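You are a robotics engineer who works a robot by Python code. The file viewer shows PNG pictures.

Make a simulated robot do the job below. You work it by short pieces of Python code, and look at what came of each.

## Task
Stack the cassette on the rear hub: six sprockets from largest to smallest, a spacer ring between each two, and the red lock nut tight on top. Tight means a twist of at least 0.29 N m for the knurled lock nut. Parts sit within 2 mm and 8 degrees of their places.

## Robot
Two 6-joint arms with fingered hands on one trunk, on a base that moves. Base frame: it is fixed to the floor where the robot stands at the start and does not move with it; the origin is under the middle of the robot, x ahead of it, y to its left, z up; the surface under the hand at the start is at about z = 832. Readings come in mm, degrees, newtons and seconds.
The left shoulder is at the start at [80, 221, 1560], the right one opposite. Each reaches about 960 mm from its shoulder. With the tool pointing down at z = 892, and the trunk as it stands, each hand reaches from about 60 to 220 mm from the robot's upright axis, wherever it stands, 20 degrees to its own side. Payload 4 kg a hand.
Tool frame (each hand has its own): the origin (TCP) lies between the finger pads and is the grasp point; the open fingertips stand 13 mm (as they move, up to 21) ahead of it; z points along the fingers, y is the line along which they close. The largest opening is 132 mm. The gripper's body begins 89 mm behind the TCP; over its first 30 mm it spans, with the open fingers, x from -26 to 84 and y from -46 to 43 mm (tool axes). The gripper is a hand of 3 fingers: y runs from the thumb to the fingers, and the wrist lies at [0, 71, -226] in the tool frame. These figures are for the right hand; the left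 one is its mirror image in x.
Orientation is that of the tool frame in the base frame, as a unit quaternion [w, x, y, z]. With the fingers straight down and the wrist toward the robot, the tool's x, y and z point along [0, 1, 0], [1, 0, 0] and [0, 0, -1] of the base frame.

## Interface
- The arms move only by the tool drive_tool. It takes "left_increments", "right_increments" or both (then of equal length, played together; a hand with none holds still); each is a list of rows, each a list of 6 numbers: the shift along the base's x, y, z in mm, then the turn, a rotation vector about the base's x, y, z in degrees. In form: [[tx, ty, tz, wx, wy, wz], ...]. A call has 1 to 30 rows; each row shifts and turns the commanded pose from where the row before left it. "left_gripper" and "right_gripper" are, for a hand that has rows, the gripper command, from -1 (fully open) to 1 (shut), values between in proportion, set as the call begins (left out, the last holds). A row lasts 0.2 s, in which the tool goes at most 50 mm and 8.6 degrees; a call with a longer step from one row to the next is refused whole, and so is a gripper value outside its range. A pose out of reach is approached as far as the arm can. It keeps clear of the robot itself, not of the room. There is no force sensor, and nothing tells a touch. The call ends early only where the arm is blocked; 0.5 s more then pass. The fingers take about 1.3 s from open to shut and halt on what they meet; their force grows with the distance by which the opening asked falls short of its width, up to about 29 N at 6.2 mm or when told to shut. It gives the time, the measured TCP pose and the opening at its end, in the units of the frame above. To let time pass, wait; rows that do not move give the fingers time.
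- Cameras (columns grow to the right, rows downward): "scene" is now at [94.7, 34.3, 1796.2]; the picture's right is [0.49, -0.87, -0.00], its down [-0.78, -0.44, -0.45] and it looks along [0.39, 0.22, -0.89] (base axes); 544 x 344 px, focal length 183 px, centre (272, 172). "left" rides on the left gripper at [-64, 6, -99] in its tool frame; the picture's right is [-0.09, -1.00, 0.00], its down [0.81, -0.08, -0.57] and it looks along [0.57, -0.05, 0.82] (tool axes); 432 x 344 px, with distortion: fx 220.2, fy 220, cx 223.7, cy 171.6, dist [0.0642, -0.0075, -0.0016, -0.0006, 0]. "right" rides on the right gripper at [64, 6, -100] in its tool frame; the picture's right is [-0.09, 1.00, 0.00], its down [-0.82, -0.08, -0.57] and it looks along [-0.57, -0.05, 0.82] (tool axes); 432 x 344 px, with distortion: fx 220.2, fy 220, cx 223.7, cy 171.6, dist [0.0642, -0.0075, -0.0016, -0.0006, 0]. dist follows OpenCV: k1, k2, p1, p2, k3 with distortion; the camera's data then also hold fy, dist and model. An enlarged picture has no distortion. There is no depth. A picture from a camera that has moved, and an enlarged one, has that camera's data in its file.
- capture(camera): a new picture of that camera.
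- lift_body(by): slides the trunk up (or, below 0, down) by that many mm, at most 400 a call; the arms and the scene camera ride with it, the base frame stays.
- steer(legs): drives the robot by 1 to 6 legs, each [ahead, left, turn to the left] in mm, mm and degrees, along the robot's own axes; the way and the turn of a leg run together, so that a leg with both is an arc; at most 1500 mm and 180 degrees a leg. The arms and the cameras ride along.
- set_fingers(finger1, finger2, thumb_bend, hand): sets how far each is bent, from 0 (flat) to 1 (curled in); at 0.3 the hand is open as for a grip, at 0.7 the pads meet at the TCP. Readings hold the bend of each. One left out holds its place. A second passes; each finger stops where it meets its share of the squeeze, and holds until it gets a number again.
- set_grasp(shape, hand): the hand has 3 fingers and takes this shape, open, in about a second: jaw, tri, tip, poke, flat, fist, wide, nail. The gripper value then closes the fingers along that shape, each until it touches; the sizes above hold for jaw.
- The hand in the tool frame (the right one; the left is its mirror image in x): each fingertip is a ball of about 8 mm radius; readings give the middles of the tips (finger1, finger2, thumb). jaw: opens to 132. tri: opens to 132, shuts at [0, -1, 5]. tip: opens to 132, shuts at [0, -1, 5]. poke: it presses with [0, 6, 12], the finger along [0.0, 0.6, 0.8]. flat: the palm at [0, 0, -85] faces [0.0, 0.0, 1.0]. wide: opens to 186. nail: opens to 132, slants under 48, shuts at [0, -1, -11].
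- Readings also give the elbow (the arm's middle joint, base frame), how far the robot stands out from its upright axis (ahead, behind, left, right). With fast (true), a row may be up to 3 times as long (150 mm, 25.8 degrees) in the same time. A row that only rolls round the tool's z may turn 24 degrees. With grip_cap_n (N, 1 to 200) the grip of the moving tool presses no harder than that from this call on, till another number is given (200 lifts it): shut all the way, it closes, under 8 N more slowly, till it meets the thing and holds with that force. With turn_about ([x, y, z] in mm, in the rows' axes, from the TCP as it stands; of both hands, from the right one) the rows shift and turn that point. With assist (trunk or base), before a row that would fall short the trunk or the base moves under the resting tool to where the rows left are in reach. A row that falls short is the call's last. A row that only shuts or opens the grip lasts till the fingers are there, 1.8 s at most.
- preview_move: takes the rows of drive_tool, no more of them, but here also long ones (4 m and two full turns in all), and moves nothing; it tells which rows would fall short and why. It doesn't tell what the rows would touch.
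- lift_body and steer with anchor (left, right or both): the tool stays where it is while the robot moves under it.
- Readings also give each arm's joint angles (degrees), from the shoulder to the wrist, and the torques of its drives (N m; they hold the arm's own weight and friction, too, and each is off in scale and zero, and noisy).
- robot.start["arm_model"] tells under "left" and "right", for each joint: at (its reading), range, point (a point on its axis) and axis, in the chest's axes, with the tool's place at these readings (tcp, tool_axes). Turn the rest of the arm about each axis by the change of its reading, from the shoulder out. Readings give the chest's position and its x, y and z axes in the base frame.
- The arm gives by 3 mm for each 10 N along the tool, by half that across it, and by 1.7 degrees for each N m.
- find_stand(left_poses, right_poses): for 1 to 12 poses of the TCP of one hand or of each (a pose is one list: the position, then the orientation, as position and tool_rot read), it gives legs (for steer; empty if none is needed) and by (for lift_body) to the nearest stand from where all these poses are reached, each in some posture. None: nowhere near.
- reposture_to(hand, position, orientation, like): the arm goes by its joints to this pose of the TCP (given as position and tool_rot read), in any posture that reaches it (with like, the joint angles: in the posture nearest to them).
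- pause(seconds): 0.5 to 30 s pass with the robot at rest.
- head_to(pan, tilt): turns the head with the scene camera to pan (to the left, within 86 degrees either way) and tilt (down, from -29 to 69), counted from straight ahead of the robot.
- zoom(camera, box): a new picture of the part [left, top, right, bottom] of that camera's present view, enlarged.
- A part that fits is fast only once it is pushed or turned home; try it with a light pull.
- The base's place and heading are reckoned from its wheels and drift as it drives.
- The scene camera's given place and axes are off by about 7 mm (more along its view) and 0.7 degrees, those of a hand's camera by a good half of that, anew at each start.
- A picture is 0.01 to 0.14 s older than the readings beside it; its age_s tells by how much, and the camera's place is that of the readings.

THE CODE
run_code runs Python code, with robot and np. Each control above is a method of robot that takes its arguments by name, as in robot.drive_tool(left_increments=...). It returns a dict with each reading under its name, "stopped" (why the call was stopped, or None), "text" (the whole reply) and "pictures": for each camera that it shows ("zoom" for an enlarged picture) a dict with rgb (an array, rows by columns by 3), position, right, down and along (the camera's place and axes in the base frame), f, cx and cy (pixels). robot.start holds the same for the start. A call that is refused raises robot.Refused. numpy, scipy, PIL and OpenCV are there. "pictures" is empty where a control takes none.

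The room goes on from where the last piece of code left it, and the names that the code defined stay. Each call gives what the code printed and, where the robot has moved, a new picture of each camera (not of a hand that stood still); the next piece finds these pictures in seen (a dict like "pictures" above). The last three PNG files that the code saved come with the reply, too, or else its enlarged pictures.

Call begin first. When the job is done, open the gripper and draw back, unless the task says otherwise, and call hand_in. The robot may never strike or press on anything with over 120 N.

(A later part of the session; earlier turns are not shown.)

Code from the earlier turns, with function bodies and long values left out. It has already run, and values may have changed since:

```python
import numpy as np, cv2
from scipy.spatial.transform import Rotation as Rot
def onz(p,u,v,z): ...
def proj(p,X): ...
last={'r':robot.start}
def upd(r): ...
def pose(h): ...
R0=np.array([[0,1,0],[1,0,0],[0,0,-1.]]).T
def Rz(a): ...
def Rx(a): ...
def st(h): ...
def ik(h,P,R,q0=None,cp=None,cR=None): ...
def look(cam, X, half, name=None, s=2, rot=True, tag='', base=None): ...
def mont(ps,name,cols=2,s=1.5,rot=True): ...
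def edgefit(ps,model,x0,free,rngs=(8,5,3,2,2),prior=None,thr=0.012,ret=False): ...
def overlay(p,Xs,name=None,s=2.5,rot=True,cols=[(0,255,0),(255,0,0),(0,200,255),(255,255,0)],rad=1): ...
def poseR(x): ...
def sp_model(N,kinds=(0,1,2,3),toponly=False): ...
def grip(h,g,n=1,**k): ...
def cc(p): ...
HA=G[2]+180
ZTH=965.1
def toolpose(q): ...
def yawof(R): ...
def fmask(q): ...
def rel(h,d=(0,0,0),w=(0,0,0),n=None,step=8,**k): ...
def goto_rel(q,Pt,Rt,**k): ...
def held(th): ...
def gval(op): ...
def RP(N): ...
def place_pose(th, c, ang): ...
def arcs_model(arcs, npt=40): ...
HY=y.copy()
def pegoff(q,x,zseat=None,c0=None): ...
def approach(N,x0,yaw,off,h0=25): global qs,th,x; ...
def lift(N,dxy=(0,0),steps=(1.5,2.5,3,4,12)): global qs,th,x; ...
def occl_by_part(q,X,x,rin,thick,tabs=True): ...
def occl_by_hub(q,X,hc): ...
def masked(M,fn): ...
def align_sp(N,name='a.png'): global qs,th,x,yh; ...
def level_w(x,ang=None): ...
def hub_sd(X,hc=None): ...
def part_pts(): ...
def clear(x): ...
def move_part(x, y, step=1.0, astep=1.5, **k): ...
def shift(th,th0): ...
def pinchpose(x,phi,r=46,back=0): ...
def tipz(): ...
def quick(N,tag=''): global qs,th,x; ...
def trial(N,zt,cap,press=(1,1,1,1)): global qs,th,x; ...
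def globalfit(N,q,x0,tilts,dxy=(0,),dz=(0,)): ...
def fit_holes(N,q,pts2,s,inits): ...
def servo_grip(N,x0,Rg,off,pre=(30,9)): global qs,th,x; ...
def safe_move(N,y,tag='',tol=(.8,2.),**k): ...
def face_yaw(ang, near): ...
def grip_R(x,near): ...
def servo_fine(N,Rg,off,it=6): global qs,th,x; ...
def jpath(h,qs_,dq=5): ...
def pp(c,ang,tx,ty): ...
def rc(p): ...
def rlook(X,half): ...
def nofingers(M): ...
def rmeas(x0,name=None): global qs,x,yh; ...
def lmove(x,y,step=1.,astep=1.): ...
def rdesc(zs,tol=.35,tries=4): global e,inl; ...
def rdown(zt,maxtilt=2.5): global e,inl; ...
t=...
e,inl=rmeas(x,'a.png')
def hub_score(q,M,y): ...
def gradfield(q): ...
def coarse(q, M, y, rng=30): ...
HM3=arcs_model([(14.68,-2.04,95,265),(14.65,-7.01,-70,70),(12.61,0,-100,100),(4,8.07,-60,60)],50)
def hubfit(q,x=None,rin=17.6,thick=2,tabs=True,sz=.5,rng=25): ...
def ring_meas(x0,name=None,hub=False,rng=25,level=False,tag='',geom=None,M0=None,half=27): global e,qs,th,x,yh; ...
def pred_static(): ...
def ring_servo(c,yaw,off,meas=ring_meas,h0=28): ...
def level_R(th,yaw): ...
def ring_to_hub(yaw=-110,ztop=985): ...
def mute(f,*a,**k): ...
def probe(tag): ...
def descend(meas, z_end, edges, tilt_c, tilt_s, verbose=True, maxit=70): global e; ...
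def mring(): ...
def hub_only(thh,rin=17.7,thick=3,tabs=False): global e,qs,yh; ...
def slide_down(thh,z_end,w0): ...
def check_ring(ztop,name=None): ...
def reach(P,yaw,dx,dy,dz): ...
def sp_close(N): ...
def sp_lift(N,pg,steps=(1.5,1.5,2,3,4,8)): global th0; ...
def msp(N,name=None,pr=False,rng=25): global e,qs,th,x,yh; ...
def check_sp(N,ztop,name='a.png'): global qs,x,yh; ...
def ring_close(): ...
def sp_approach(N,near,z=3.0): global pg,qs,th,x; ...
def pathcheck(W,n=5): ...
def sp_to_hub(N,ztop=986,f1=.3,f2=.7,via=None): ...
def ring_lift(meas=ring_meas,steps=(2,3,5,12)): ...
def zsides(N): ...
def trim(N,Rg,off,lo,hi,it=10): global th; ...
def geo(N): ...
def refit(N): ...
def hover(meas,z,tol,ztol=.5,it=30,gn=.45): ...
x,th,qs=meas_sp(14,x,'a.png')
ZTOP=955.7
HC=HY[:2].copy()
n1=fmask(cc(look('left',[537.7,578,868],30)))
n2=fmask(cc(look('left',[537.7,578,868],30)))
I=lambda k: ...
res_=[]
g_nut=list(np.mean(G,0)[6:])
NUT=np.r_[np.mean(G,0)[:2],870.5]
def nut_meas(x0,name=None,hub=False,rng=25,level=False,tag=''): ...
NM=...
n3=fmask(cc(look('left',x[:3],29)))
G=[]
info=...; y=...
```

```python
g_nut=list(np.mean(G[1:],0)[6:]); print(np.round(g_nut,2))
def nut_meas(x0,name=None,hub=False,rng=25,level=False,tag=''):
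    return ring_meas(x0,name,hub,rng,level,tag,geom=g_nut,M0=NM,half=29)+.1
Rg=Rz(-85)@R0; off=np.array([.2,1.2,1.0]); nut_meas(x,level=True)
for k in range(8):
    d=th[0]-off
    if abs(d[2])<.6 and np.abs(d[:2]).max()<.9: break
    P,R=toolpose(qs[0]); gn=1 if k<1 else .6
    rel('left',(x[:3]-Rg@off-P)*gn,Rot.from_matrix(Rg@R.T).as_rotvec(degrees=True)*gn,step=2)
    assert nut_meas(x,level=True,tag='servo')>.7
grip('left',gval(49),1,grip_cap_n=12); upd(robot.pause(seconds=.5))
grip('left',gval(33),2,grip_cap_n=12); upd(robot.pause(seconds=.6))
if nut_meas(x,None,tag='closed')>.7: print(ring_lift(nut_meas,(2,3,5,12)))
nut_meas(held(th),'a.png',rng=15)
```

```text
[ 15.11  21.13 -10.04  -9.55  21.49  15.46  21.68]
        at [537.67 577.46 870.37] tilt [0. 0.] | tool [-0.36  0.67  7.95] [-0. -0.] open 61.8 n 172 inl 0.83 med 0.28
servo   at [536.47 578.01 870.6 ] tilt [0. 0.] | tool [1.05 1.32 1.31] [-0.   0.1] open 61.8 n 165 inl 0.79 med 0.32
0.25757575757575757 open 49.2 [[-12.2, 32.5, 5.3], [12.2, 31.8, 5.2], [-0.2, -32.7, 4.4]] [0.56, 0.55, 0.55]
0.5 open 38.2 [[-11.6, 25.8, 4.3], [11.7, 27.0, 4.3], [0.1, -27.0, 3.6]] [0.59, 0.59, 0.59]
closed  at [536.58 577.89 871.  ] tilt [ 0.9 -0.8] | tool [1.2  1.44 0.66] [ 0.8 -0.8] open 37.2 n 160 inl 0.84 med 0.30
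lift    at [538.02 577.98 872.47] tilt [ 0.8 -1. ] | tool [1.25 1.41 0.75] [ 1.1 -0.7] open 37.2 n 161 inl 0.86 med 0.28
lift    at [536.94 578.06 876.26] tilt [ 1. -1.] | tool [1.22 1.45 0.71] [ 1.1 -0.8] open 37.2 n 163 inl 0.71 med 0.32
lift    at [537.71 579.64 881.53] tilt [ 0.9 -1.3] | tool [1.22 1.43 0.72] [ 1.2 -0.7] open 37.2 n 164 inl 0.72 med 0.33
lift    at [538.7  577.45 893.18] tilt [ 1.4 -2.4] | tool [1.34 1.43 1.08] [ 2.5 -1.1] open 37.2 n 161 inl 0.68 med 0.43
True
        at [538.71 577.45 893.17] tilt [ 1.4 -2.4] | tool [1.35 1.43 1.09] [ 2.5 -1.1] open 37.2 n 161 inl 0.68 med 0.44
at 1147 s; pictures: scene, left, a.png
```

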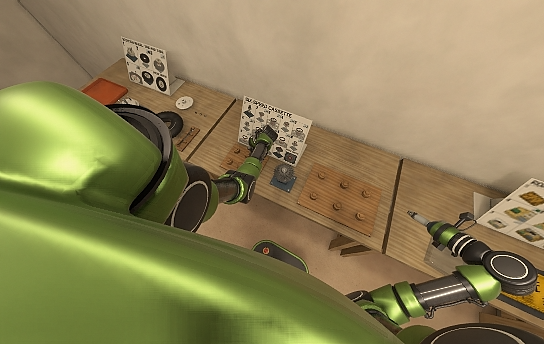

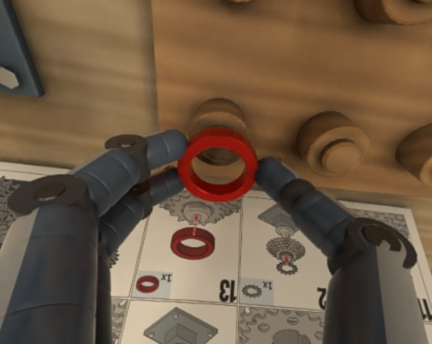

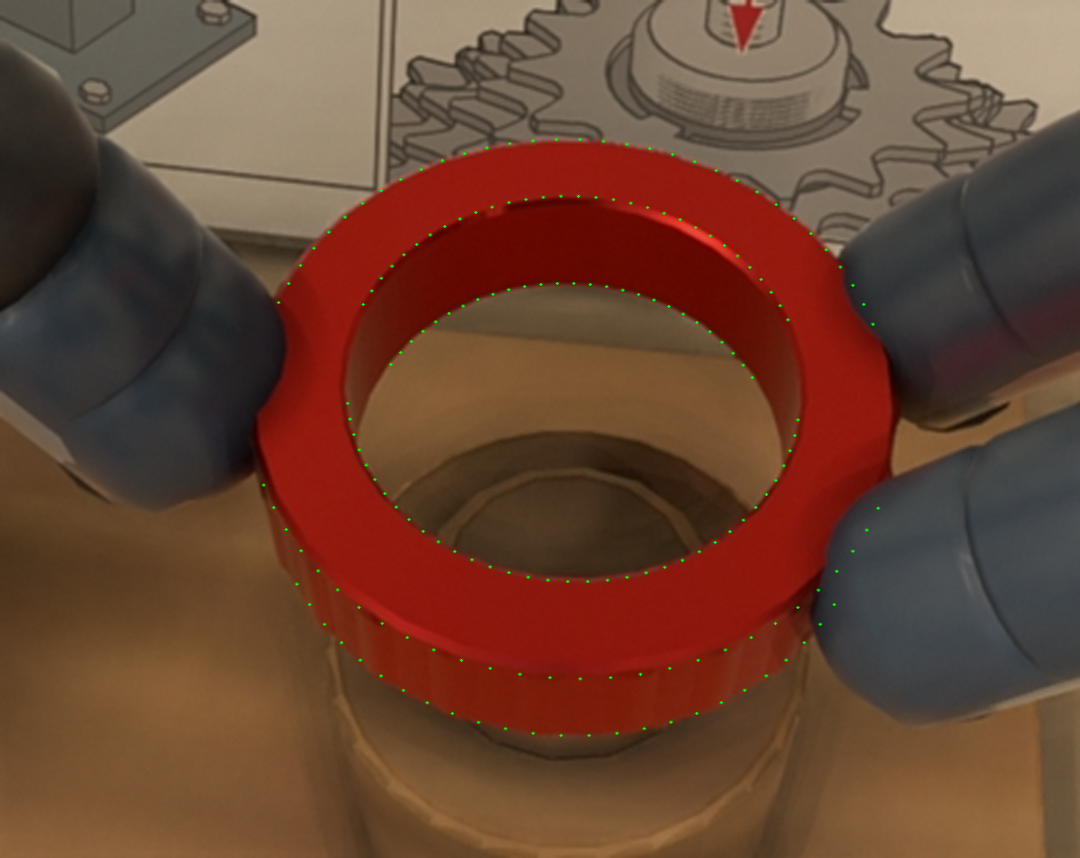

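```python
NM=arcs_model([(I(7),-.4,105,255),(I(6),-.2,-85,85),(I(6),I(8),112,248),(I(10),I(9),-62,62)],npt=60)
q=fmask(cc(look('left',x[:3],29))); P,R=toolpose(q)
y=x.copy(); y[4:6]=[.8,-.3]; y[:3]=onz(q,*proj(q,x[:3])[0],P[2]-.7)
y,info=edgefit([q],NM,y,[0,1,6,7,8,9,10],(6,4,3,2),thr=.01); print(y.round(2),info,(R.T@(y[:3]-P)).round(2))
g_nut=list(y[6:])
def nut_meas(x0,name=None,hub=False,rng=25,level=False,tag=''):
    return ring_meas(x0,name,hub,rng,level,tag,geom=g_nut,M0=NM,half=29)+.05
nut_meas(y,None,rng=8); TH_N=th
ring_to_hub(-95,992)
nut_meas(held(th),'a.png',rng=12)
```

```text
[538.21 577.39 893.56   0.     0.8   -0.3   15.09  21.64  -8.72  -8.96  21.37  15.46  21.68] n 178 inl 0.92 med 0.27 [0.84 1.44 0.7 ]
        at [538.31 577.4  893.36] tilt [ 0.9 -0.5] | tool [0.94 1.45 0.9 ] [ 0.5 -0.8] open 37.2 n 178 inl 0.91 med 0.22
        at [494.96 383.59 993.82] tilt [-0.3  0.9] | tool [1.08 1.28 0.81] [-0.2 -0.5] open 37.2 n 178 inl 0.88 med 0.24
at 1152 s; pictures: scene, left, a.png
```

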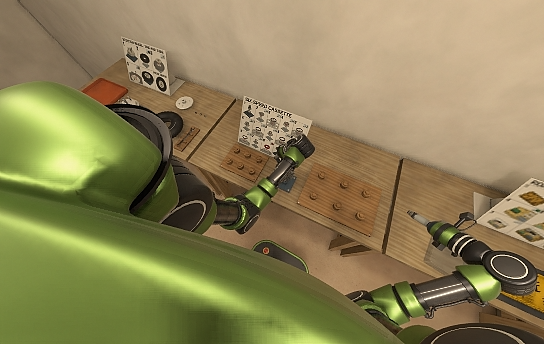

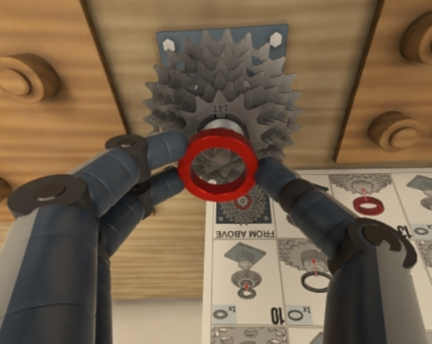

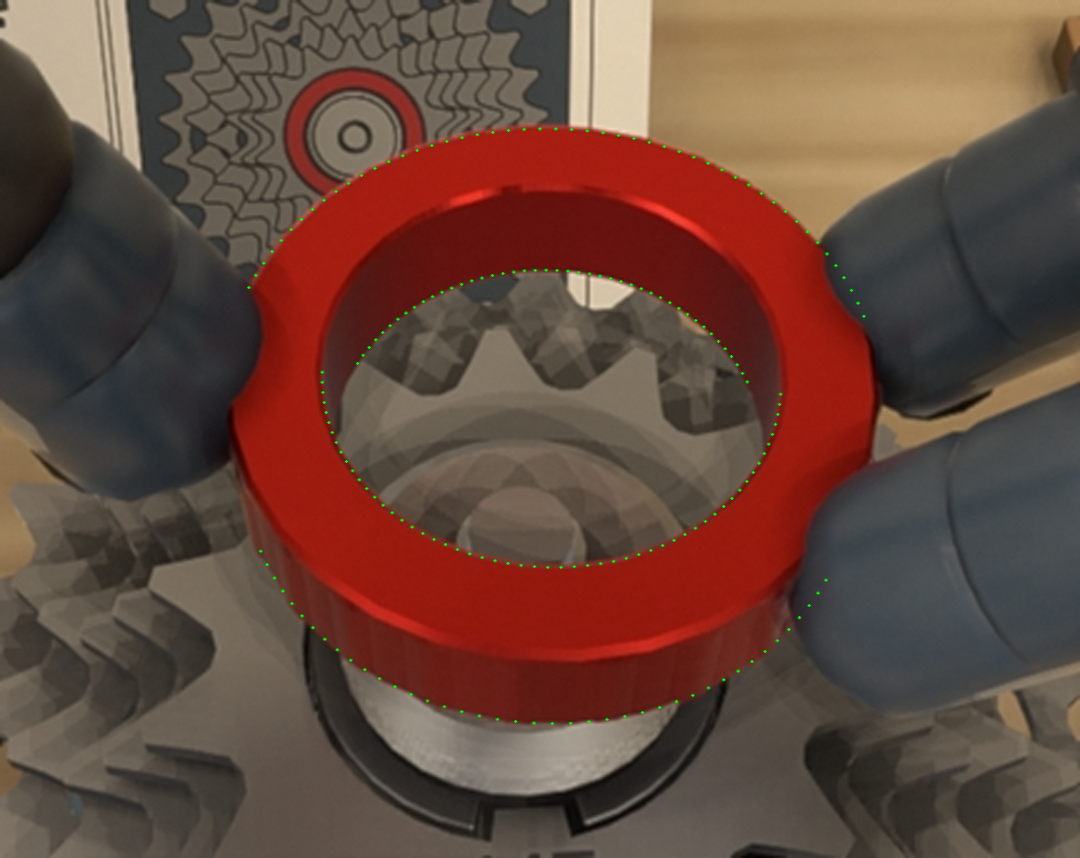

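```python
def occl_by_nut(q,X,xn,rin=15.1,rout=22.3,thick=9.3):
    R=poseR(xn); o=R.T@(q['position']-xn[:3]); L=(X-xn[:3])@R; vis=np.ones(len(X),bool)
    for zz in np.linspace(0,-thick,6):
        t=(zz-o[2])/(L[:,2]-o[2]); H=o+t[:,None]*(L-o); r=np.hypot(H[:,0],H[:,1])
        vis&=~((r>rin-.45)&(r<rout)&(t<1))
    return vis
def ref14(q,xn,y0=None,rng=20,free=(0,1,2)):
    M=masked(sp_model(14,(0,)),lambda p,X:occl_by_nut(p,X,xn)&occl_by_hub(p,X,HY[:3]))
    y=np.r_[HY[:2],ZTOP,HA,0,0,geo(14)] if y0 is None else y0
    if rng: y=coarse(q,M,y,rng)
    y,info=edgefit([q],M,y,[0,1],(4,3)); y,info=edgefit([q],M,y,list(free),(3,2,2)); return y,info,M
def mnut(name=None,pr=True,rng=20,level=False):
    global x,th,qs,yh,e,y14
    x0=held(th); q=fmask(cc(look('left',x0[:3]*.6+np.r_[HY[:2],ZTOP]*.4,36))); qs=[q]
    M=masked(NM,lambda p,X:occl_by_hub(p,X,HY[:3]))
    y=coarse(q,M,np.r_[x0[:3],0,x0[4:6],g_nut],10)
    y,info=edgefit([q],M,y,[0,1,2],(5,3))
    x,info=edgefit([q],M,y,[0,1,2] if level else [0,1,2,4,5],(3,2,2))
    P,R=toolpose(q); th=(R.T@(x[:3]-P),R.T@poseR(x)); nn=-th[1][:,2]
    y14,i14,M14=ref14(q,x,rng=rng)
    Mh=masked(HM3,lambda p,X:occl_by_nut(p,X,x))
    yh=HY.copy(); yh[:2]=y14[:2]; yh[2]=y14[2]-ZTOP+ZTH
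    try: y2,hi=edgefit([q],Mh,yh,[0,1],(4,3,2),thr=.008)
    except Exception: y2,hi=yh,'none'
    e=np.r_[x[:2]-y14[:2],x[2]-y14[2]+ZTOP]
    if pr: print('nut off',e[:2].round(2),'top %.2f'%e[2],'tilt',x[4:6].round(1),'| tool',th[0].round(2),np.degrees(nn[:2]).round(1),info,'| 14T',(y14[:3]-[HY[0],HY[1],ZTOP]).round(2),i14,'| hub-14T',(y2[:2]-yh[:2]).round(2),hi,'| open',last['r']['left_opening'])
    if name:
        def vis(M,x,q): X,_,ok,_=M(x,q,None); return X[ok]
        overlay(q,[vis(M,x,q),vis(Mh,y2,q),vis(M14,y14,q)],name,2.5,rad=.9)
    return min(float(info.split()[3])+.05,float(i14.split()[3]))
rel('left',np.r_[HC-x[:2],984.5-x[2]],step=3)
print(mnut('a.png',rng=25))
```

```text
nut off [-1.45 -0.58] top 982.64 tilt [-0.4  1.1] | tool [0.85 1.3  0.53] [-0.4 -0.4] n 178 inl 0.85 med 0.35 | 14T [-0.43  1.6  -0.09] n 88 inl 0.98 med 0.12 | hub-14T [-0.2   0.01] n 78 inl 1.00 med 0.07 | open 37.2
0.9
at 1153 s; pictures: scene, left, a.png
```

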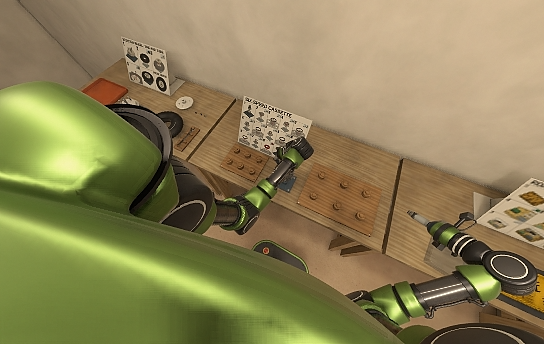

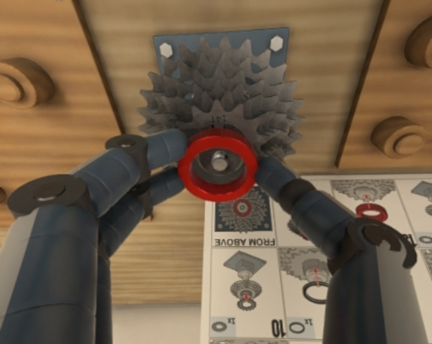

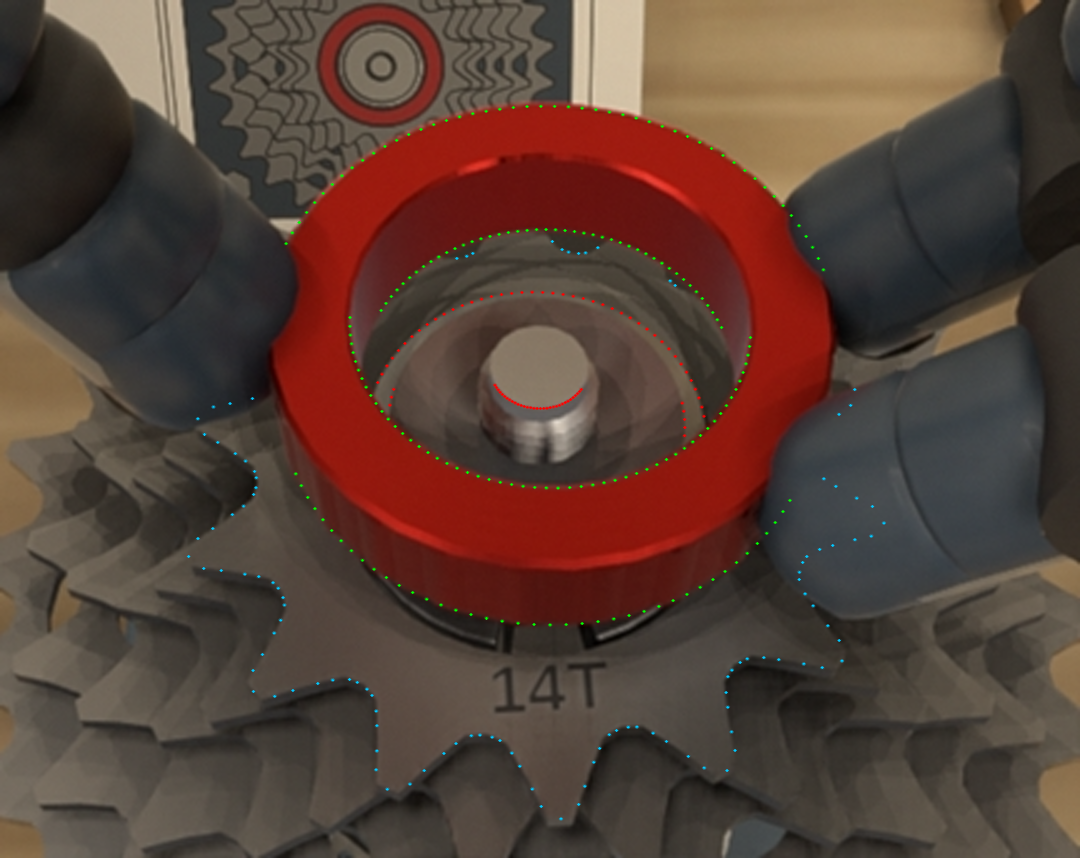

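```python
HY[:2]=y14[:2]; HC=HY[:2].copy()
P,R=toolpose(qs[0]); R1=level_R(th,-79); P1=np.r_[HC,981]-R1@th[0]
print(pathcheck([(P1,R1)]))
goto_rel(qs[0],P1,R1,step=2)
mnut(); HY[:2]=y14[:2]
for k in range(14):
    o=np.hypot(*e[:2]); zt=974.5
    if o<.4 and abs(e[2]-zt)<.7: break
    rel('left',np.r_[-e[:2]*.5,np.clip((zt-e[2])*.6,-2.5 if o<1.5 else -.5,1)],step=.7); assert mnut()>.7
mnut('a.png'); print(last['r']['left_joint angles'])
```

```text
path worst 0.0 max joints [ 11.  11.   0.  88.  39. 108.  87.] end [ -11.   11.    0.   85.  -38. -108.  -76.]
8.13353998577638e-09
 move [ 1.08  0.31 -1.56] [ 0.58 -1.05 16.34]
nut off [0.32 0.03] top 980.70 tilt [ 0.3 -0.2] | tool [0.82 1.32 0.52] [-0.4 -0.5] n 178 inl 0.83 med 0.30 | 14T [0.39 0.58 0.9 ] n 95 inl 0.98 med 0.19 | hub-14T [-0.18 -0.02] n 74 inl 0.96 med 0.07 | open 37.1
nut off [-0.38 -0.18] top 980.16 tilt [ 0.4 -0. ] | tool [0.82 1.34 0.49] [-0.5 -0.5] n 178 inl 0.82 med 0.33 | 14T [-0.07 -0.27 -0.17] n 84 inl 0.98 med 0.17 | hub-14T [-0.14 -0.03] n 75 inl 0.97 med 0.10 | open 37.1
nut off [-1.24  0.71] top 976.51 tilt [ 0.3 -0.2] | tool [0.89 1.3  0.62] [-0.3 -0.4] n 178 inl 0.84 med 0.29 | 14T [-0.39  0.05 -0.27] n 72 inl 0.92 med 0.13 | hub-14T [-0.15 -0.02] n 88 inl 0.94 med 0.11 | open 37.1
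nut off [ 0.26 -0.62] top 974.27 tilt [ 0.4 -0.3] | tool [0.9  1.29 0.62] [-0.3 -0.5] n 178 inl 0.83 med 0.25 | 14T [-0.   -0.32  0.83] n 71 inl 0.94 med 0.12 | hub-14T [-0.17 -0.03] n 85 inl 0.87 med 0.10 | open 37.1
nut off [ 0.28 -0.78] top 974.18 tilt [ 0.4 -0.3] | tool [0.87 1.3  0.57] [-0.3 -0.5] n 178 inl 0.81 med 0.24 | 14T [ 0.01 -0.38  0.92] n 72 inl 0.94 med 0.12 | hub-14T [-0.18 -0.03] n 86 inl 0.84 med 0.12 | open 37.1
nut off [-0.1  -0.84] top 974.67 tilt [ 0.4 -0.3] | tool [0.87 1.31 0.56] [-0.3 -0.5] n 178 inl 0.85 med 0.27 | 14T [ 0.07 -0.33  0.78] n 71 inl 0.94 med 0.09 | hub-14T [-0.16 -0.03] n 84 inl 0.87 med 0.13 | open 37.1
nut off [-0.09  0.37] top 974.95 tilt [ 0.4 -0.4] | tool [0.93 1.29 0.69] [-0.3 -0.5] n 177 inl 0.86 med 0.22 | 14T [-0.04 -0.79  0.11] n 69 inl 0.94 med 0.10 | hub-14T [-0.14 -0.05] n 92 inl 0.87 med 0.17 | open 37.1
nut off [-0.1   0.36] top 974.96 tilt [ 0.4 -0.3] | tool [0.92 1.29 0.66] [-0.3 -0.5] n 178 inl 0.87 med 0.23 | 14T [-0.04 -0.8   0.12] n 70 inl 0.96 med 0.11 | hub-14T [-0.14 -0.05] n 91 inl 0.88 med 0.15 | open 37.1
[-11.3, 10.2, 0.0, 84.9, -38.7, -107.4, -75.6]
at 1159 s; pictures: scene, left, a.png
```

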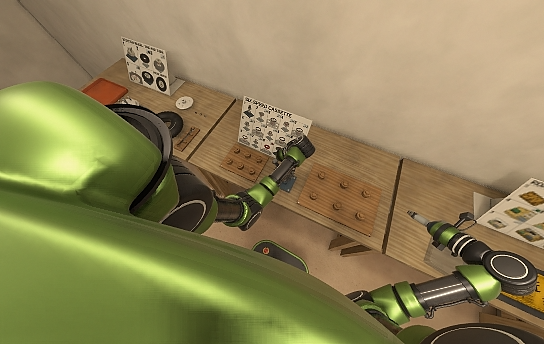

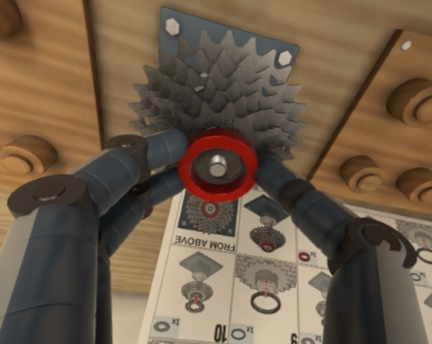

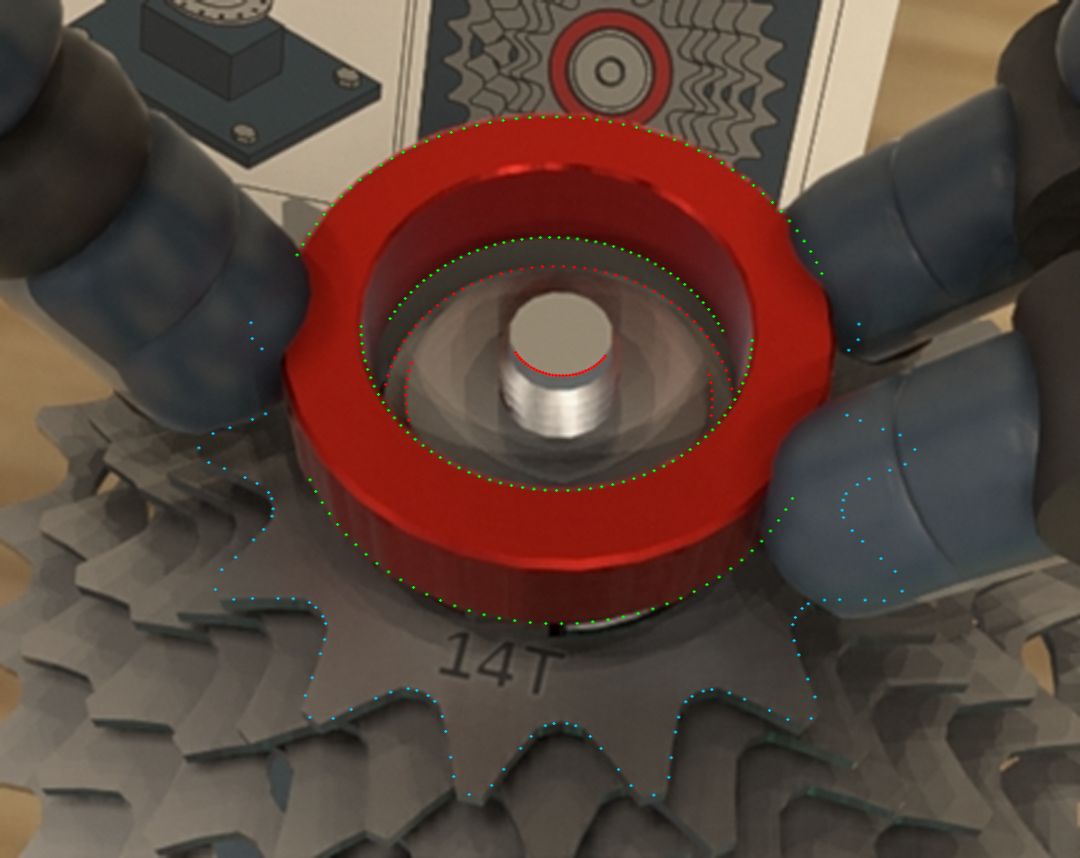

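```python
zc=e[2]; t0=th
for k in range(11):
    rel('left',np.r_[-e[:2]*.35,-1.],step=.5); zc-=1; inl=mnut(pr=False); sh=shift(th,t0)
    print('cmd %.1f top %.2f off %s tilt %s tool %s inl %.2f open %.1f'%(zc,e[2],e[:2].round(2),x[4:6].round(1),th[0].round(2),inl,last['r']['left_opening']),last['r']['left_joint torques'])
    if inl<.7 or sh[0]>1.5 or sh[1]>4 or e[2]-zc>2.2 or e[2]<968.6: break
mnut('a.png')
```

```text
cmd 974.0 top 974.33 off [-0.24  1.34] tilt [ 0.3 -0.4] tool [0.97 1.27 0.74] inl 0.90 open 37.1 [-0.9, 10.04, -0.33, 9.17, -0.3, -0.33, 0.33]
cmd 973.0 top 974.30 off [-0.32  1.37] tilt [ 0.3 -0.4] tool [0.95 1.29 0.71] inl 0.88 open 37.1 [-1.13, 10.63, -1.45, 8.54, -0.36, -0.39, 0.38]
cmd 972.0 top 972.39 off [-0.36  0.33] tilt [ 0.5 -0.4] tool [0.94 1.33 0.7 ] inl 0.90 open 37.1 [-1.13, 10.32, -0.5, 8.84, -0.24, -0.46, 0.37]
cmd 971.0 top 972.04 off [-0.48  0.33] tilt [ 0.4 -0.4] tool [0.96 1.33 0.69] inl 0.90 open 37.1 [-0.95, 10.7, -1.16, 9.08, -0.27, -0.43, 0.37]
cmd 970.0 top 970.99 off [-0.15 -0.23] tilt [ 0.  -0.3] tool [0.83 1.31 0.53] inl 0.91 open 37.2 [-2.15, 11.1, -0.62, 8.81, -0.33, -0.12, 0.49]
cmd 969.0 top 970.38 off [-0.22 -0.16] tilt [-0.1  0.1] tool [0.79 1.25 0.57] inl 0.89 open 37.1 [-0.35, 10.67, -1.22, 7.99, -0.33, 0.03, 0.51]
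cmd 968.0 top 968.89 off [-0.57 -0.17] tilt [-0.4  0.2] tool [0.85 1.2  0.73] inl 0.91 open 37.1 [-1.53, 10.56, -1.35, 9.96, -0.47, -0.1, 0.46]
cmd 967.0 top 968.89 off [-0.61 -0.17] tilt [-0.4  0.2] tool [0.76 1.04 0.53] inl 0.91 open 37.2 [-1.63, 11.33, -1.01, 7.87, -0.16, 0.32, 0.6]
cmd 966.0 top 968.98 off [-0.71 -0.24] tilt [-0.5  0.2] tool [0.63 1.15 0.42] inl 0.88 open 37.4 [0.25, 11.09, -0.9, 7.95, -0.34, 0.64, 0.64]
nut off [-0.68 -0.23] top 968.93 tilt [-0.5  0.2] | tool [0.63 1.14 0.41] [-0.9  0.3] n 131 inl 0.83 med 0.20 | 14T [-0.41 -0.05  0.45] n 65 inl 1.00 med 0.11 | hub-14T [-0.28 -0.11] n 79 inl 1.00 med 0.13 | open 37.4
at 1166 s; pictures: scene, left, a.png
```

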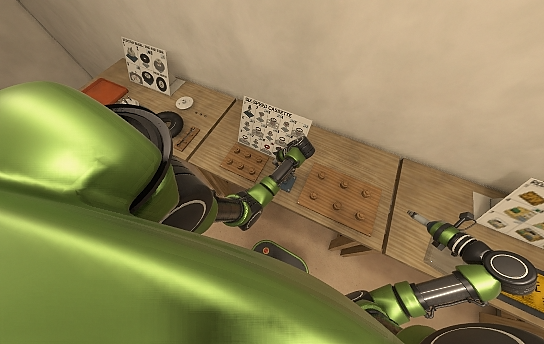

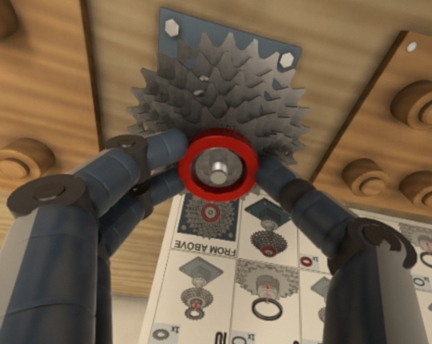

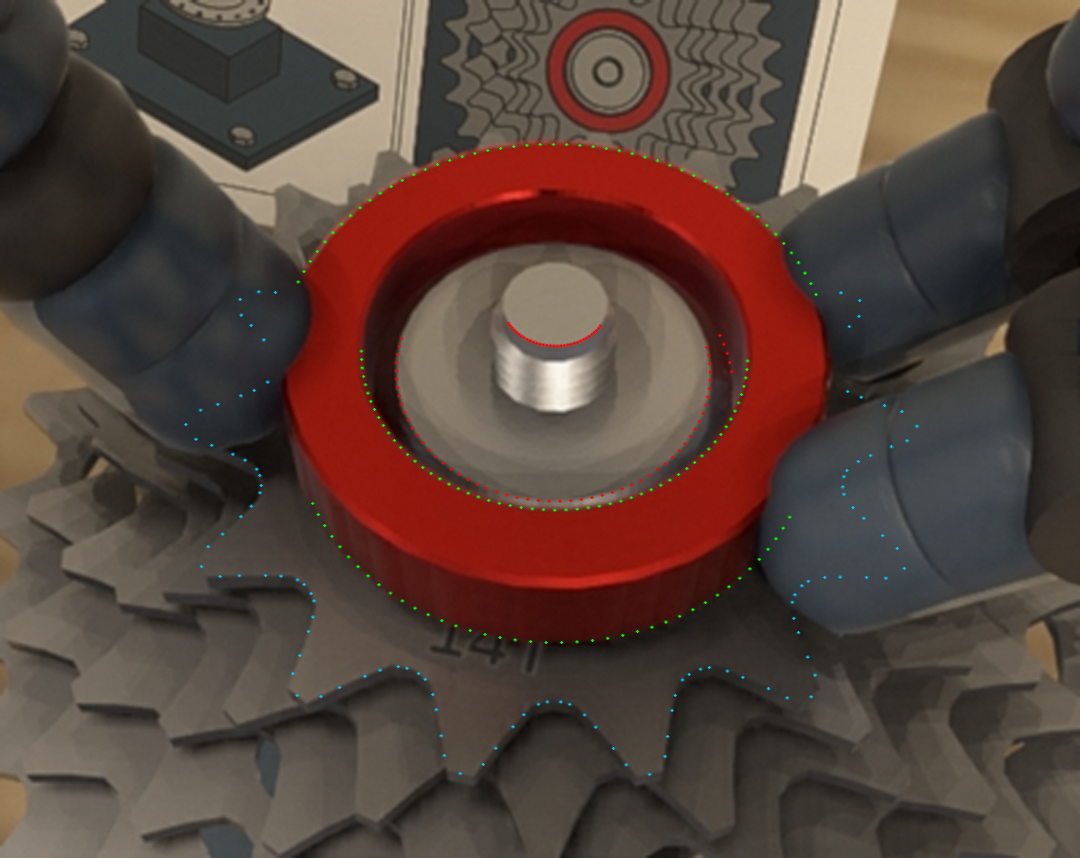

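```python
rel('left',[.3,0,2.2],step=.7); mnut()
grip('left',gval(52),1); upd(robot.pause(seconds=.6))
mnut(); rel('left',[0,0,4],step=1)
P,R=pose('left'); th=(R.T@(x[:3]-P),R.T@poseR(x)); mnut('a.png')
```

```text
nut off [-0.69 -0.2 ] top 969.03 tilt [-0.3  0.3] | tool [0.62 0.99 0.72] [-0.9  0.2] n 133 inl 0.83 med 0.27 | 14T [-0.4  -0.12  0.41] n 66 inl 0.95 med 0.13 | hub-14T [-0.22 -0.05] n 80 inl 0.99 med 0.15 | open 37.5
0.21212121212121215 open 52.2 [[-12.3, 34.0, 4.5], [12.0, 33.2, 4.5], [-0.3, -35.5, 3.2]] [0.55, 0.55, 0.54]
nut off [-0.55 -0.13] top 968.67 tilt [-0.2  0.2] | tool [-0.31  0.31  2.19] [-0.9 -0.1] n 147 inl 0.84 med 0.33 | 14T [ 0.98 -0.89  0.47] n 104 inl 0.95 med 0.20 | hub-14T [-0.3  -0.07] n 110 inl 0.96 med 0.14 | open 52.4
nut off [-0.52 -0.13] top 968.60 tilt [-0.2  0.2] | tool [-1.62  0.83  5.15] [-0.9 -0. ] n 147 inl 0.80 med 0.32 | 14T [-0.24 -0.01  0.37] n 107 inl 0.96 med 0.18 | hub-14T [-0.3  -0.08] n 129 inl 0.90 med 0.19 | open 52.4
at 1170 s; pictures: scene, left, a.png
```

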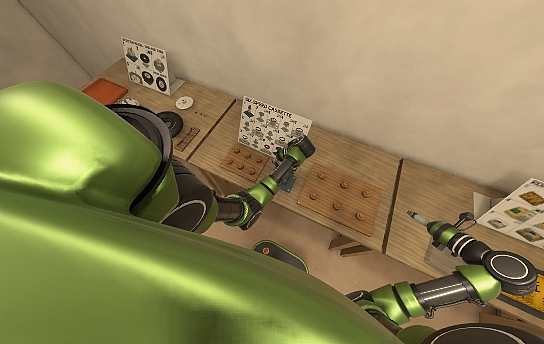

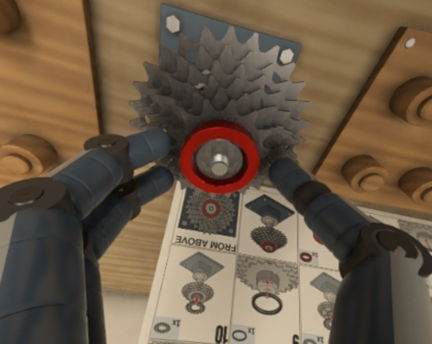

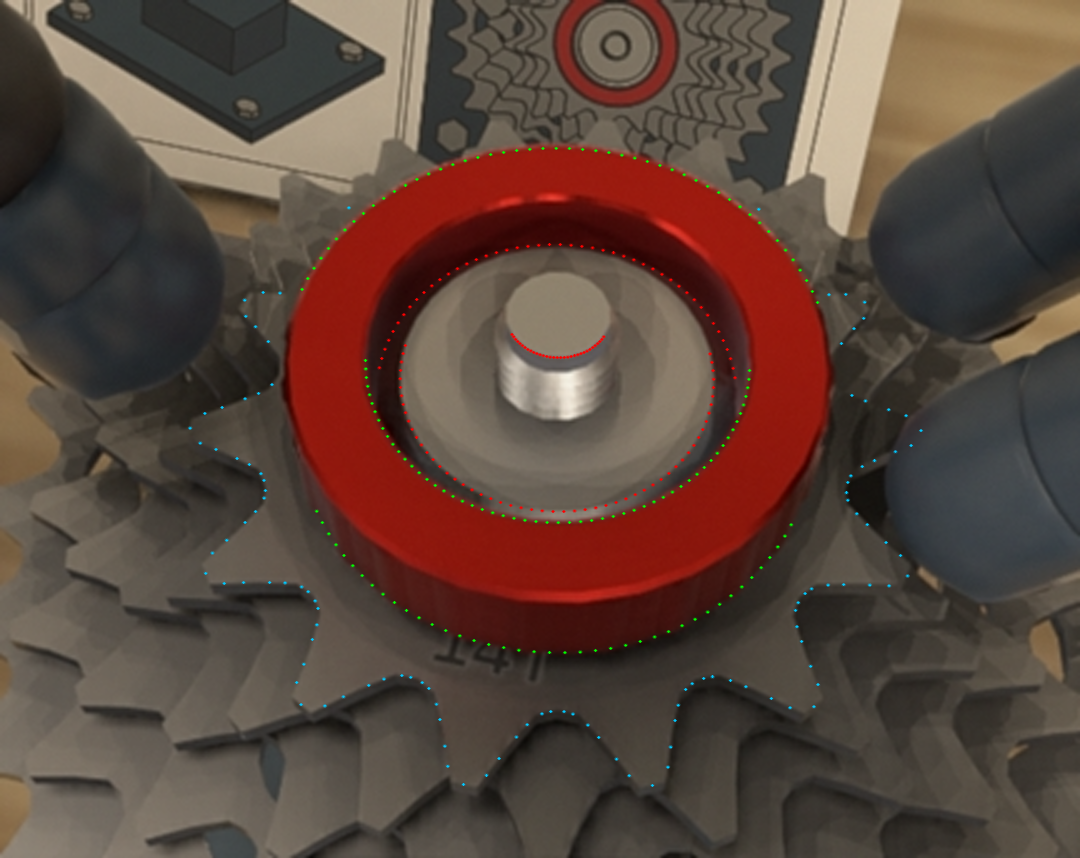

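```python
XN=x.copy()
def mfree(name=None,pr=False):
    global th,XN
    P,R=pose('left'); xn=XN.copy(); xn[4:6]=0; th=(R.T@(xn[:3]-P),R.T@poseR(xn))
    inl=mnut(name,pr,level=True)
    if inl>.7: XN=x.copy()
    return inl
def hand_to(yaw,h=14.6,tol=.55,it=8,xy=(.3,1.1),tl=-1.):
    Rg=Rz(yaw)@R0@Rx(tl); off=np.r_[xy,h]
    for k in range(it):
        assert mfree()>.7
        P,R=toolpose(qs[0]); t=R.T@(y14[:3]-P); d=y14[:3]-Rg@off-P; w=Rot.from_matrix(Rg@R.T).as_rotvec(degrees=True)
        if abs(t[2]-h)<tol and np.abs(t[:2]-off[:2]).max()<1. and np.linalg.norm(w)<1.2: break
        gn=.9 if k==0 else .6; rel('left',d*gn,w*gn,step=2)
    return t
def turn(a,dz=0,rate=6):
    P,R=pose('left'); c=np.r_[y14[:2],P[2]]-P if False else R@np.array([.3,1.1,0]); n=int(np.ceil(abs(a)/rate))
    return upd(robot.drive_tool(left_increments=[[0,0,dz/n,0,0,a/n]]*n,turn_about=list(map(float,c))))
for yw in (-72,-76,-170,-175): 
    q_,err=ik('left',[HY[0],HY[1],971],Rz(yw)@R0@Rx(-1)); print(yw,round(err,1),q_.round(0))
print(hand_to(-76).round(2),e.round(2))
grip('left',gval(30),2,grip_cap_n=15); upd(robot.pause(seconds=.5)); print(last['r']['left_opening'])
mfree(None,True)
for k in range(3):
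    r=turn(-31.5,-.1); mfree(None,True); print('   yaw %.1f'%yawof(pose('left')[1]),r['stopped'],r['left_joint torques'],r['left_fingertips'])
mfree('a.png')
```

```text
-72 0.0 [ -10.   12.    0.   81.  -36. -110.  -70.]
-76 0.0 [ -10.   12.    0.   82.  -37. -108.  -73.]
-170 0.0 [  -5.   -2.    0.   99.  -10.  -59. -163.]
-175 0.0 [  -4.   -2.    0.   99.   -6.  -58. -170.]
[ 1.06  0.93 14.72] [ -0.45  -0.18 968.48]
0.5454545454545454 open 36.6 [[-11.8, 26.2, 5.2], [12.1, 25.5, 6.1], [-0.5, -25.8, 3.6]] [0.59, 0.59, 0.59]
36.5
nut off [-0.56 -0.2 ] top 968.70 tilt [-0. -0.] | tool [0.33 1.41 1.61] [ 0.1 -1. ] n 133 inl 0.82 med 0.28 | 14T [-0.09 -0.85  0.26] n 66 inl 0.98 med 0.11 | hub-14T [-0.27 -0.08] n 83 inl 0.96 med 0.14 | open 36.5
nut off [-0.43  0.1 ] top 968.35 tilt [-0.  0.] | tool [0.22 1.18 1.68] [ 0.4 -1. ] n 132 inl 0.83 med 0.30 | 14T [ 0.78 -1.35  0.49] n 66 inl 0.88 med 0.15 | hub-14T [-0.32  0.05] n 120 inl 0.89 med 0.20 | open 36.4
   yaw -107.4 None [-2.29, 9.61, -0.64, 10.11, -0.24, 0.39, 0.48] [[-12.8, 24.7, 5.2], [12.1, 25.5, 6.1], [-0.1, -25.8, 3.1]]
nut off [-0.54  0.42] top 968.65 tilt [ 0. -0.] | tool [0.07 1.16 1.63] [ 0.1 -0.9] n 129 inl 0.88 med 0.24 | 14T [-0.2  -1.16  0.17] n 69 inl 0.84 med 0.15 | hub-14T [-0.23  0.16] n 87 inl 0.94 med 0.16 | open 36.4
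   yaw -138.9 None [-1.47, 8.94, -1.26, 10.75, 0.11, 0.32, 0.39] [[-12.8, 24.7, 5.2], [12.3, 24.5, 5.4], [-0.1, -25.8, 3.1]]
nut off [-0.11  0.22] top 969.72 tilt [-0.  0.] | tool [0.18 1.2  1.53] [ 0.2 -1. ] n 131 inl 0.76 med 0.29 | 14T [-1.28  0.37 -1.49] n 60 inl 0.80 med 0.27 | hub-14T [-0.17  0.39] n 81 inl 0.58 med 0.51 | open 36.7
   yaw -170.3 None [-1.21, 6.61, -1.29, 9.86, 0.53, 0.48, 0.47] [[-12.8, 24.7, 5.2], [11.3, 26.0, 5.3], [-0.1, -25.8, 3.1]]
at 1179 s; pictures: scene, left, a.png
```

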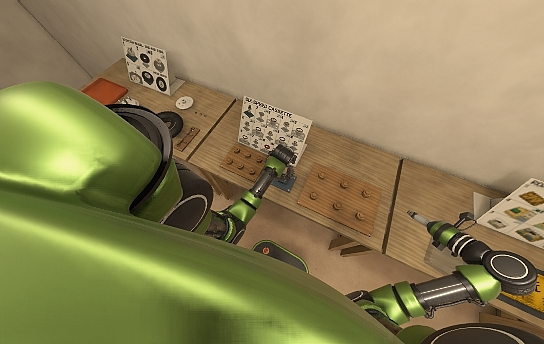

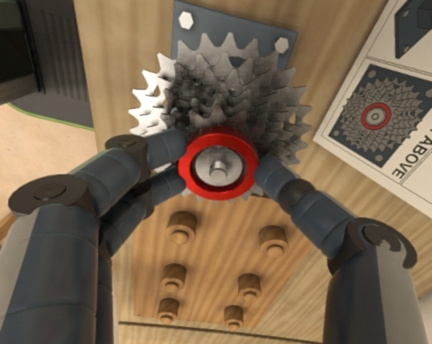

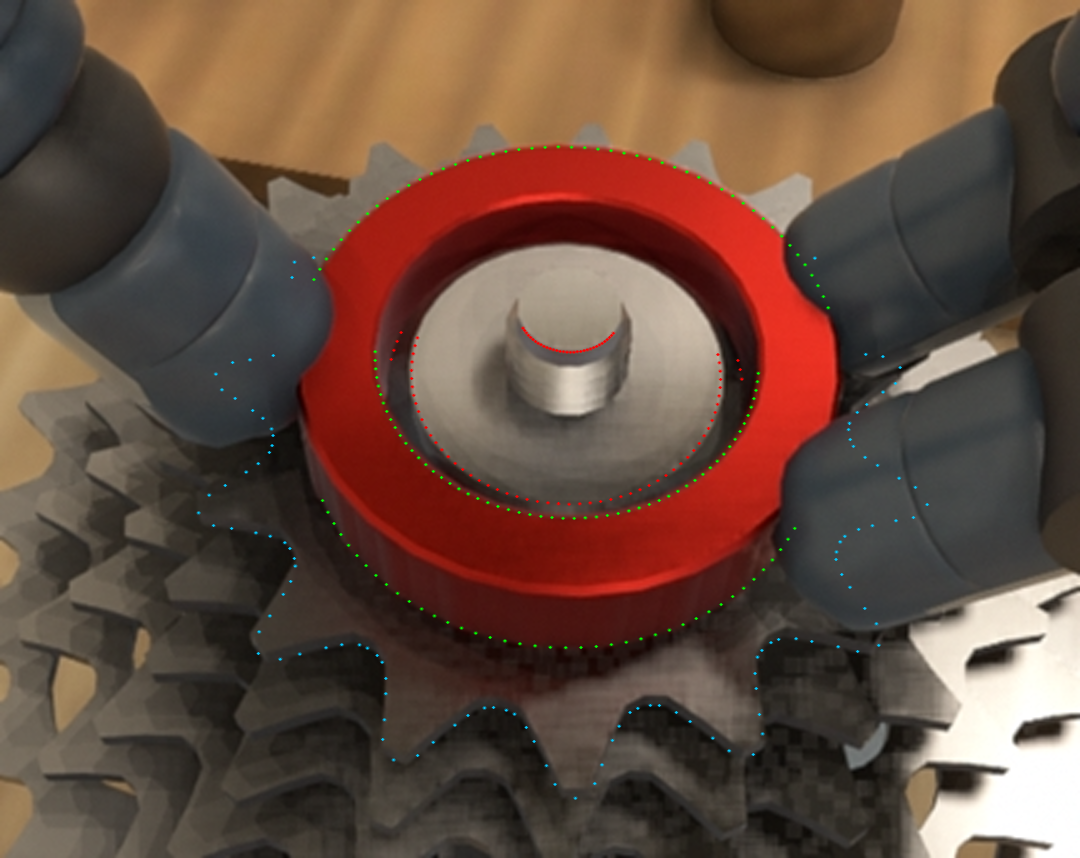

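```python
def nut_h(name=None):
    q=fmask(cc(look('left',np.r_[y14[:2],964],30)))
    Mh=masked(arcs_model([(12.6,0,-180,180)],npt=40),lambda p,X:occl_by_nut(p,X,XN))
    y=np.r_[y14[:2]+[-.2,0],y14[2]-ZTOP+ZTH,0,0,0]
    y,hi=edgefit([q],Mh,y,[0,1],(4,3,2),thr=.008)
    Mn=arcs_model([(I(7),-.4,105,255),(I(6),-.2,-85,85)],npt=60)
    n,ni=edgefit([q],Mn,np.r_[y[:2],XN[2]-.4,0,0,0,g_nut],[2],(8,5,3,2))
    if name: overlay(q,[Mn(n,q,None)[0],Mh(y,q,None)[0]],name,2.5,rad=.9)
    return n[2]-y[2]+ZTH,hi,ni
def back(yaw=-76):
    grip('left',gval(52),1); upd(robot.pause(seconds=.5))
    rel('left',[0,0,1.5],step=1); turn(yaw-yawof(pose('left')[1]),0,8)
    t=hand_to(yaw); h=nut_h(); print('nut top %.2f'%h[0],h[1:],'14T in tool',t.round(2)); return h[0]
def stroke(cap=15,a=-94):
    grip('left',gval(30),2,grip_cap_n=cap); upd(robot.pause(seconds=.5)); y0=yawof(pose('left')[1])
    r=turn(a,-.2); print('   turned %.1f'%((yawof(pose('left')[1])-y0+180)%360-180),r['stopped'],r['left_opening'],r['left_joint torques'],r['left_fingertips']); return r
HS=[mute(back)]; print(HS)
for k in range(3):
    r=stroke(); HS.append(back())
    if r['stopped']: break
nut_h('a.png'); print(np.round(HS,2))
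```

```text
[np.float64(967.9355029608179)]
0.5454545454545454 open 37.1 [[-11.8, 26.0, 5.5], [12.0, 26.0, 5.6], [0.2, -25.5, 2.7]] [0.59, 0.59, 0.59]
   turned -93.9 None 36.5 [-1.39, 4.41, -0.94, 8.78, 0.23, -0.45, 0.25] [[-11.8, 26.0, 5.5], [12.0, 26.0, 5.6], [0.2, -25.5, 2.7]]
0.21212121212121215 open 52.3 [[-12.3, 33.0, 5.5], [12.0, 33.6, 5.5], [0.1, -35.2, 3.6]] [0.55, 0.54, 0.53]
nut top 967.64 ('n 80 inl 0.70 med 0.52', 'n 106 inl 0.68 med 0.46') 14T in tool [-0.43  1.29 14.2 ]
0.5454545454545454 open 36.9 [[-12.0, 27.0, 4.8], [11.3, 25.6, 5.3], [0.2, -25.5, 3.2]] [0.59, 0.59, 0.59]
   turned -94.1 None 36.3 [1.58, 6.8, -0.66, 9.89, -0.92, 0.32, -0.12] [[-12.0, 26.6, 4.9], [11.3, 25.6, 5.3], [0.2, -25.5, 3.2]]
0.21212121212121215 open 52.1 [[-11.3, 33.5, 4.9], [12.5, 35.4, 5.2], [0.0, -35.2, 3.4]] [0.54, 0.54, 0.54]
Traceback (most recent call last):
  File "code194", line 19, in <module>
    r=stroke(); HS.append(back())
                          ~~~~^^
  File "code194", line 13, in back
    t=hand_to(yaw); h=nut_h(); print('nut top %.2f'%h[0],h[1:],'14T in tool',t.round(2)); return h[0]
  File "code193", line 11, in hand_to
    assert mfree()>.7
           ^^^^^^^^^^
AssertionError
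at 1208 s; pictures: scene, left, 3927_zoom.png, 3929_zoom.png, 3938_zoom.png
```

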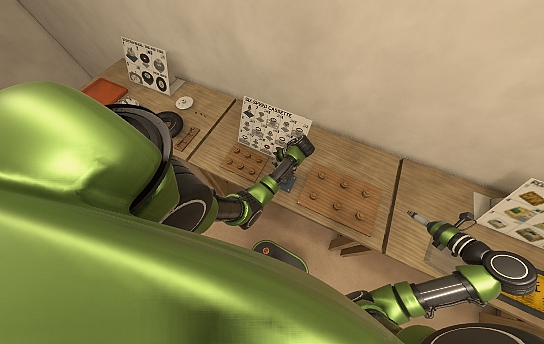

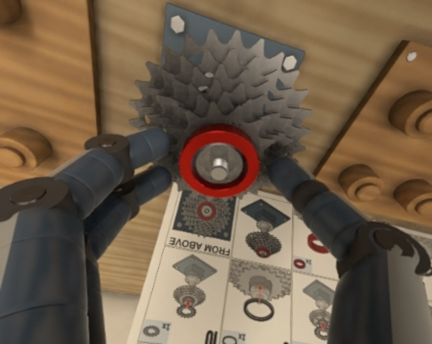

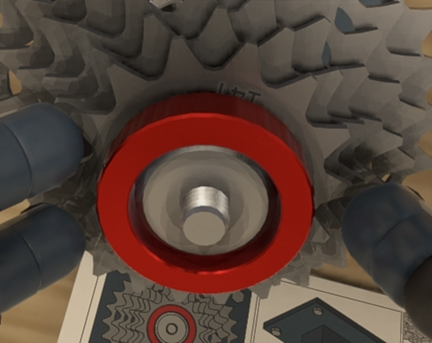

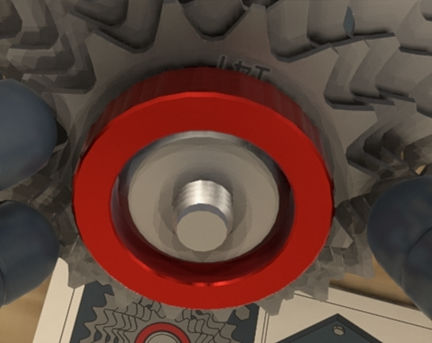

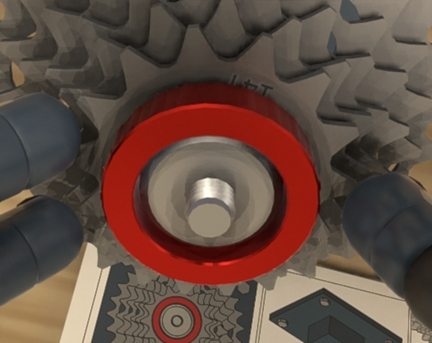

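```python
NH=967.4
def mfree(name=None,pr=False):
    global XN,y14,qs,e
    q=fmask(cc(look('left',np.r_[HY[:2],961],36))); qs=[q]
    M=masked(NM,lambda p,X:occl_by_hub(p,X,HY[:3]))
    y=coarse(q,M,np.r_[HY[:2],NH,0,0,0,g_nut],28)
    y,info=edgefit([q],M,y,[0,1],(5,3,2)); XN=y
    y0=np.r_[y[:2],ZTOP,HA,0,0,geo(14)]
    y14,i14,M14=ref14(q,y,y0,rng=8)
    if pr: print('nut',y[:3].round(2),info,'14T',y14[:3].round(2),i14)
    if name:
        def vis(M,x,q): X,_,ok,_=M(x,q,None); return X[ok]
        overlay(q,[vis(M,y,q),[y14[:3]],vis(M14,y14,q)],name,2.5,rad=.9)
    return float(i14.split()[3])
print(mfree('a.png',True)); t=hand_to(-76); print(t.round(2),nut_h('b.png'))
```

```text
nut [493.4  385.52 967.4 ] n 145 inl 0.83 med 0.32 14T [491.38 386.57 956.82] n 83 inl 0.47 med 0.89
0.47
Traceback (most recent call last):
  File "code195", line 15, in <module>
    print(mfree('a.png',True)); t=hand_to(-76); print(t.round(2),nut_h('b.png'))
                                  ~~~~~~~^^^^^
  File "code193", line 11, in hand_to
    assert mfree()>.7
           ^^^^^^^^^^
AssertionError
at 1208 s; pictures: a.png
```

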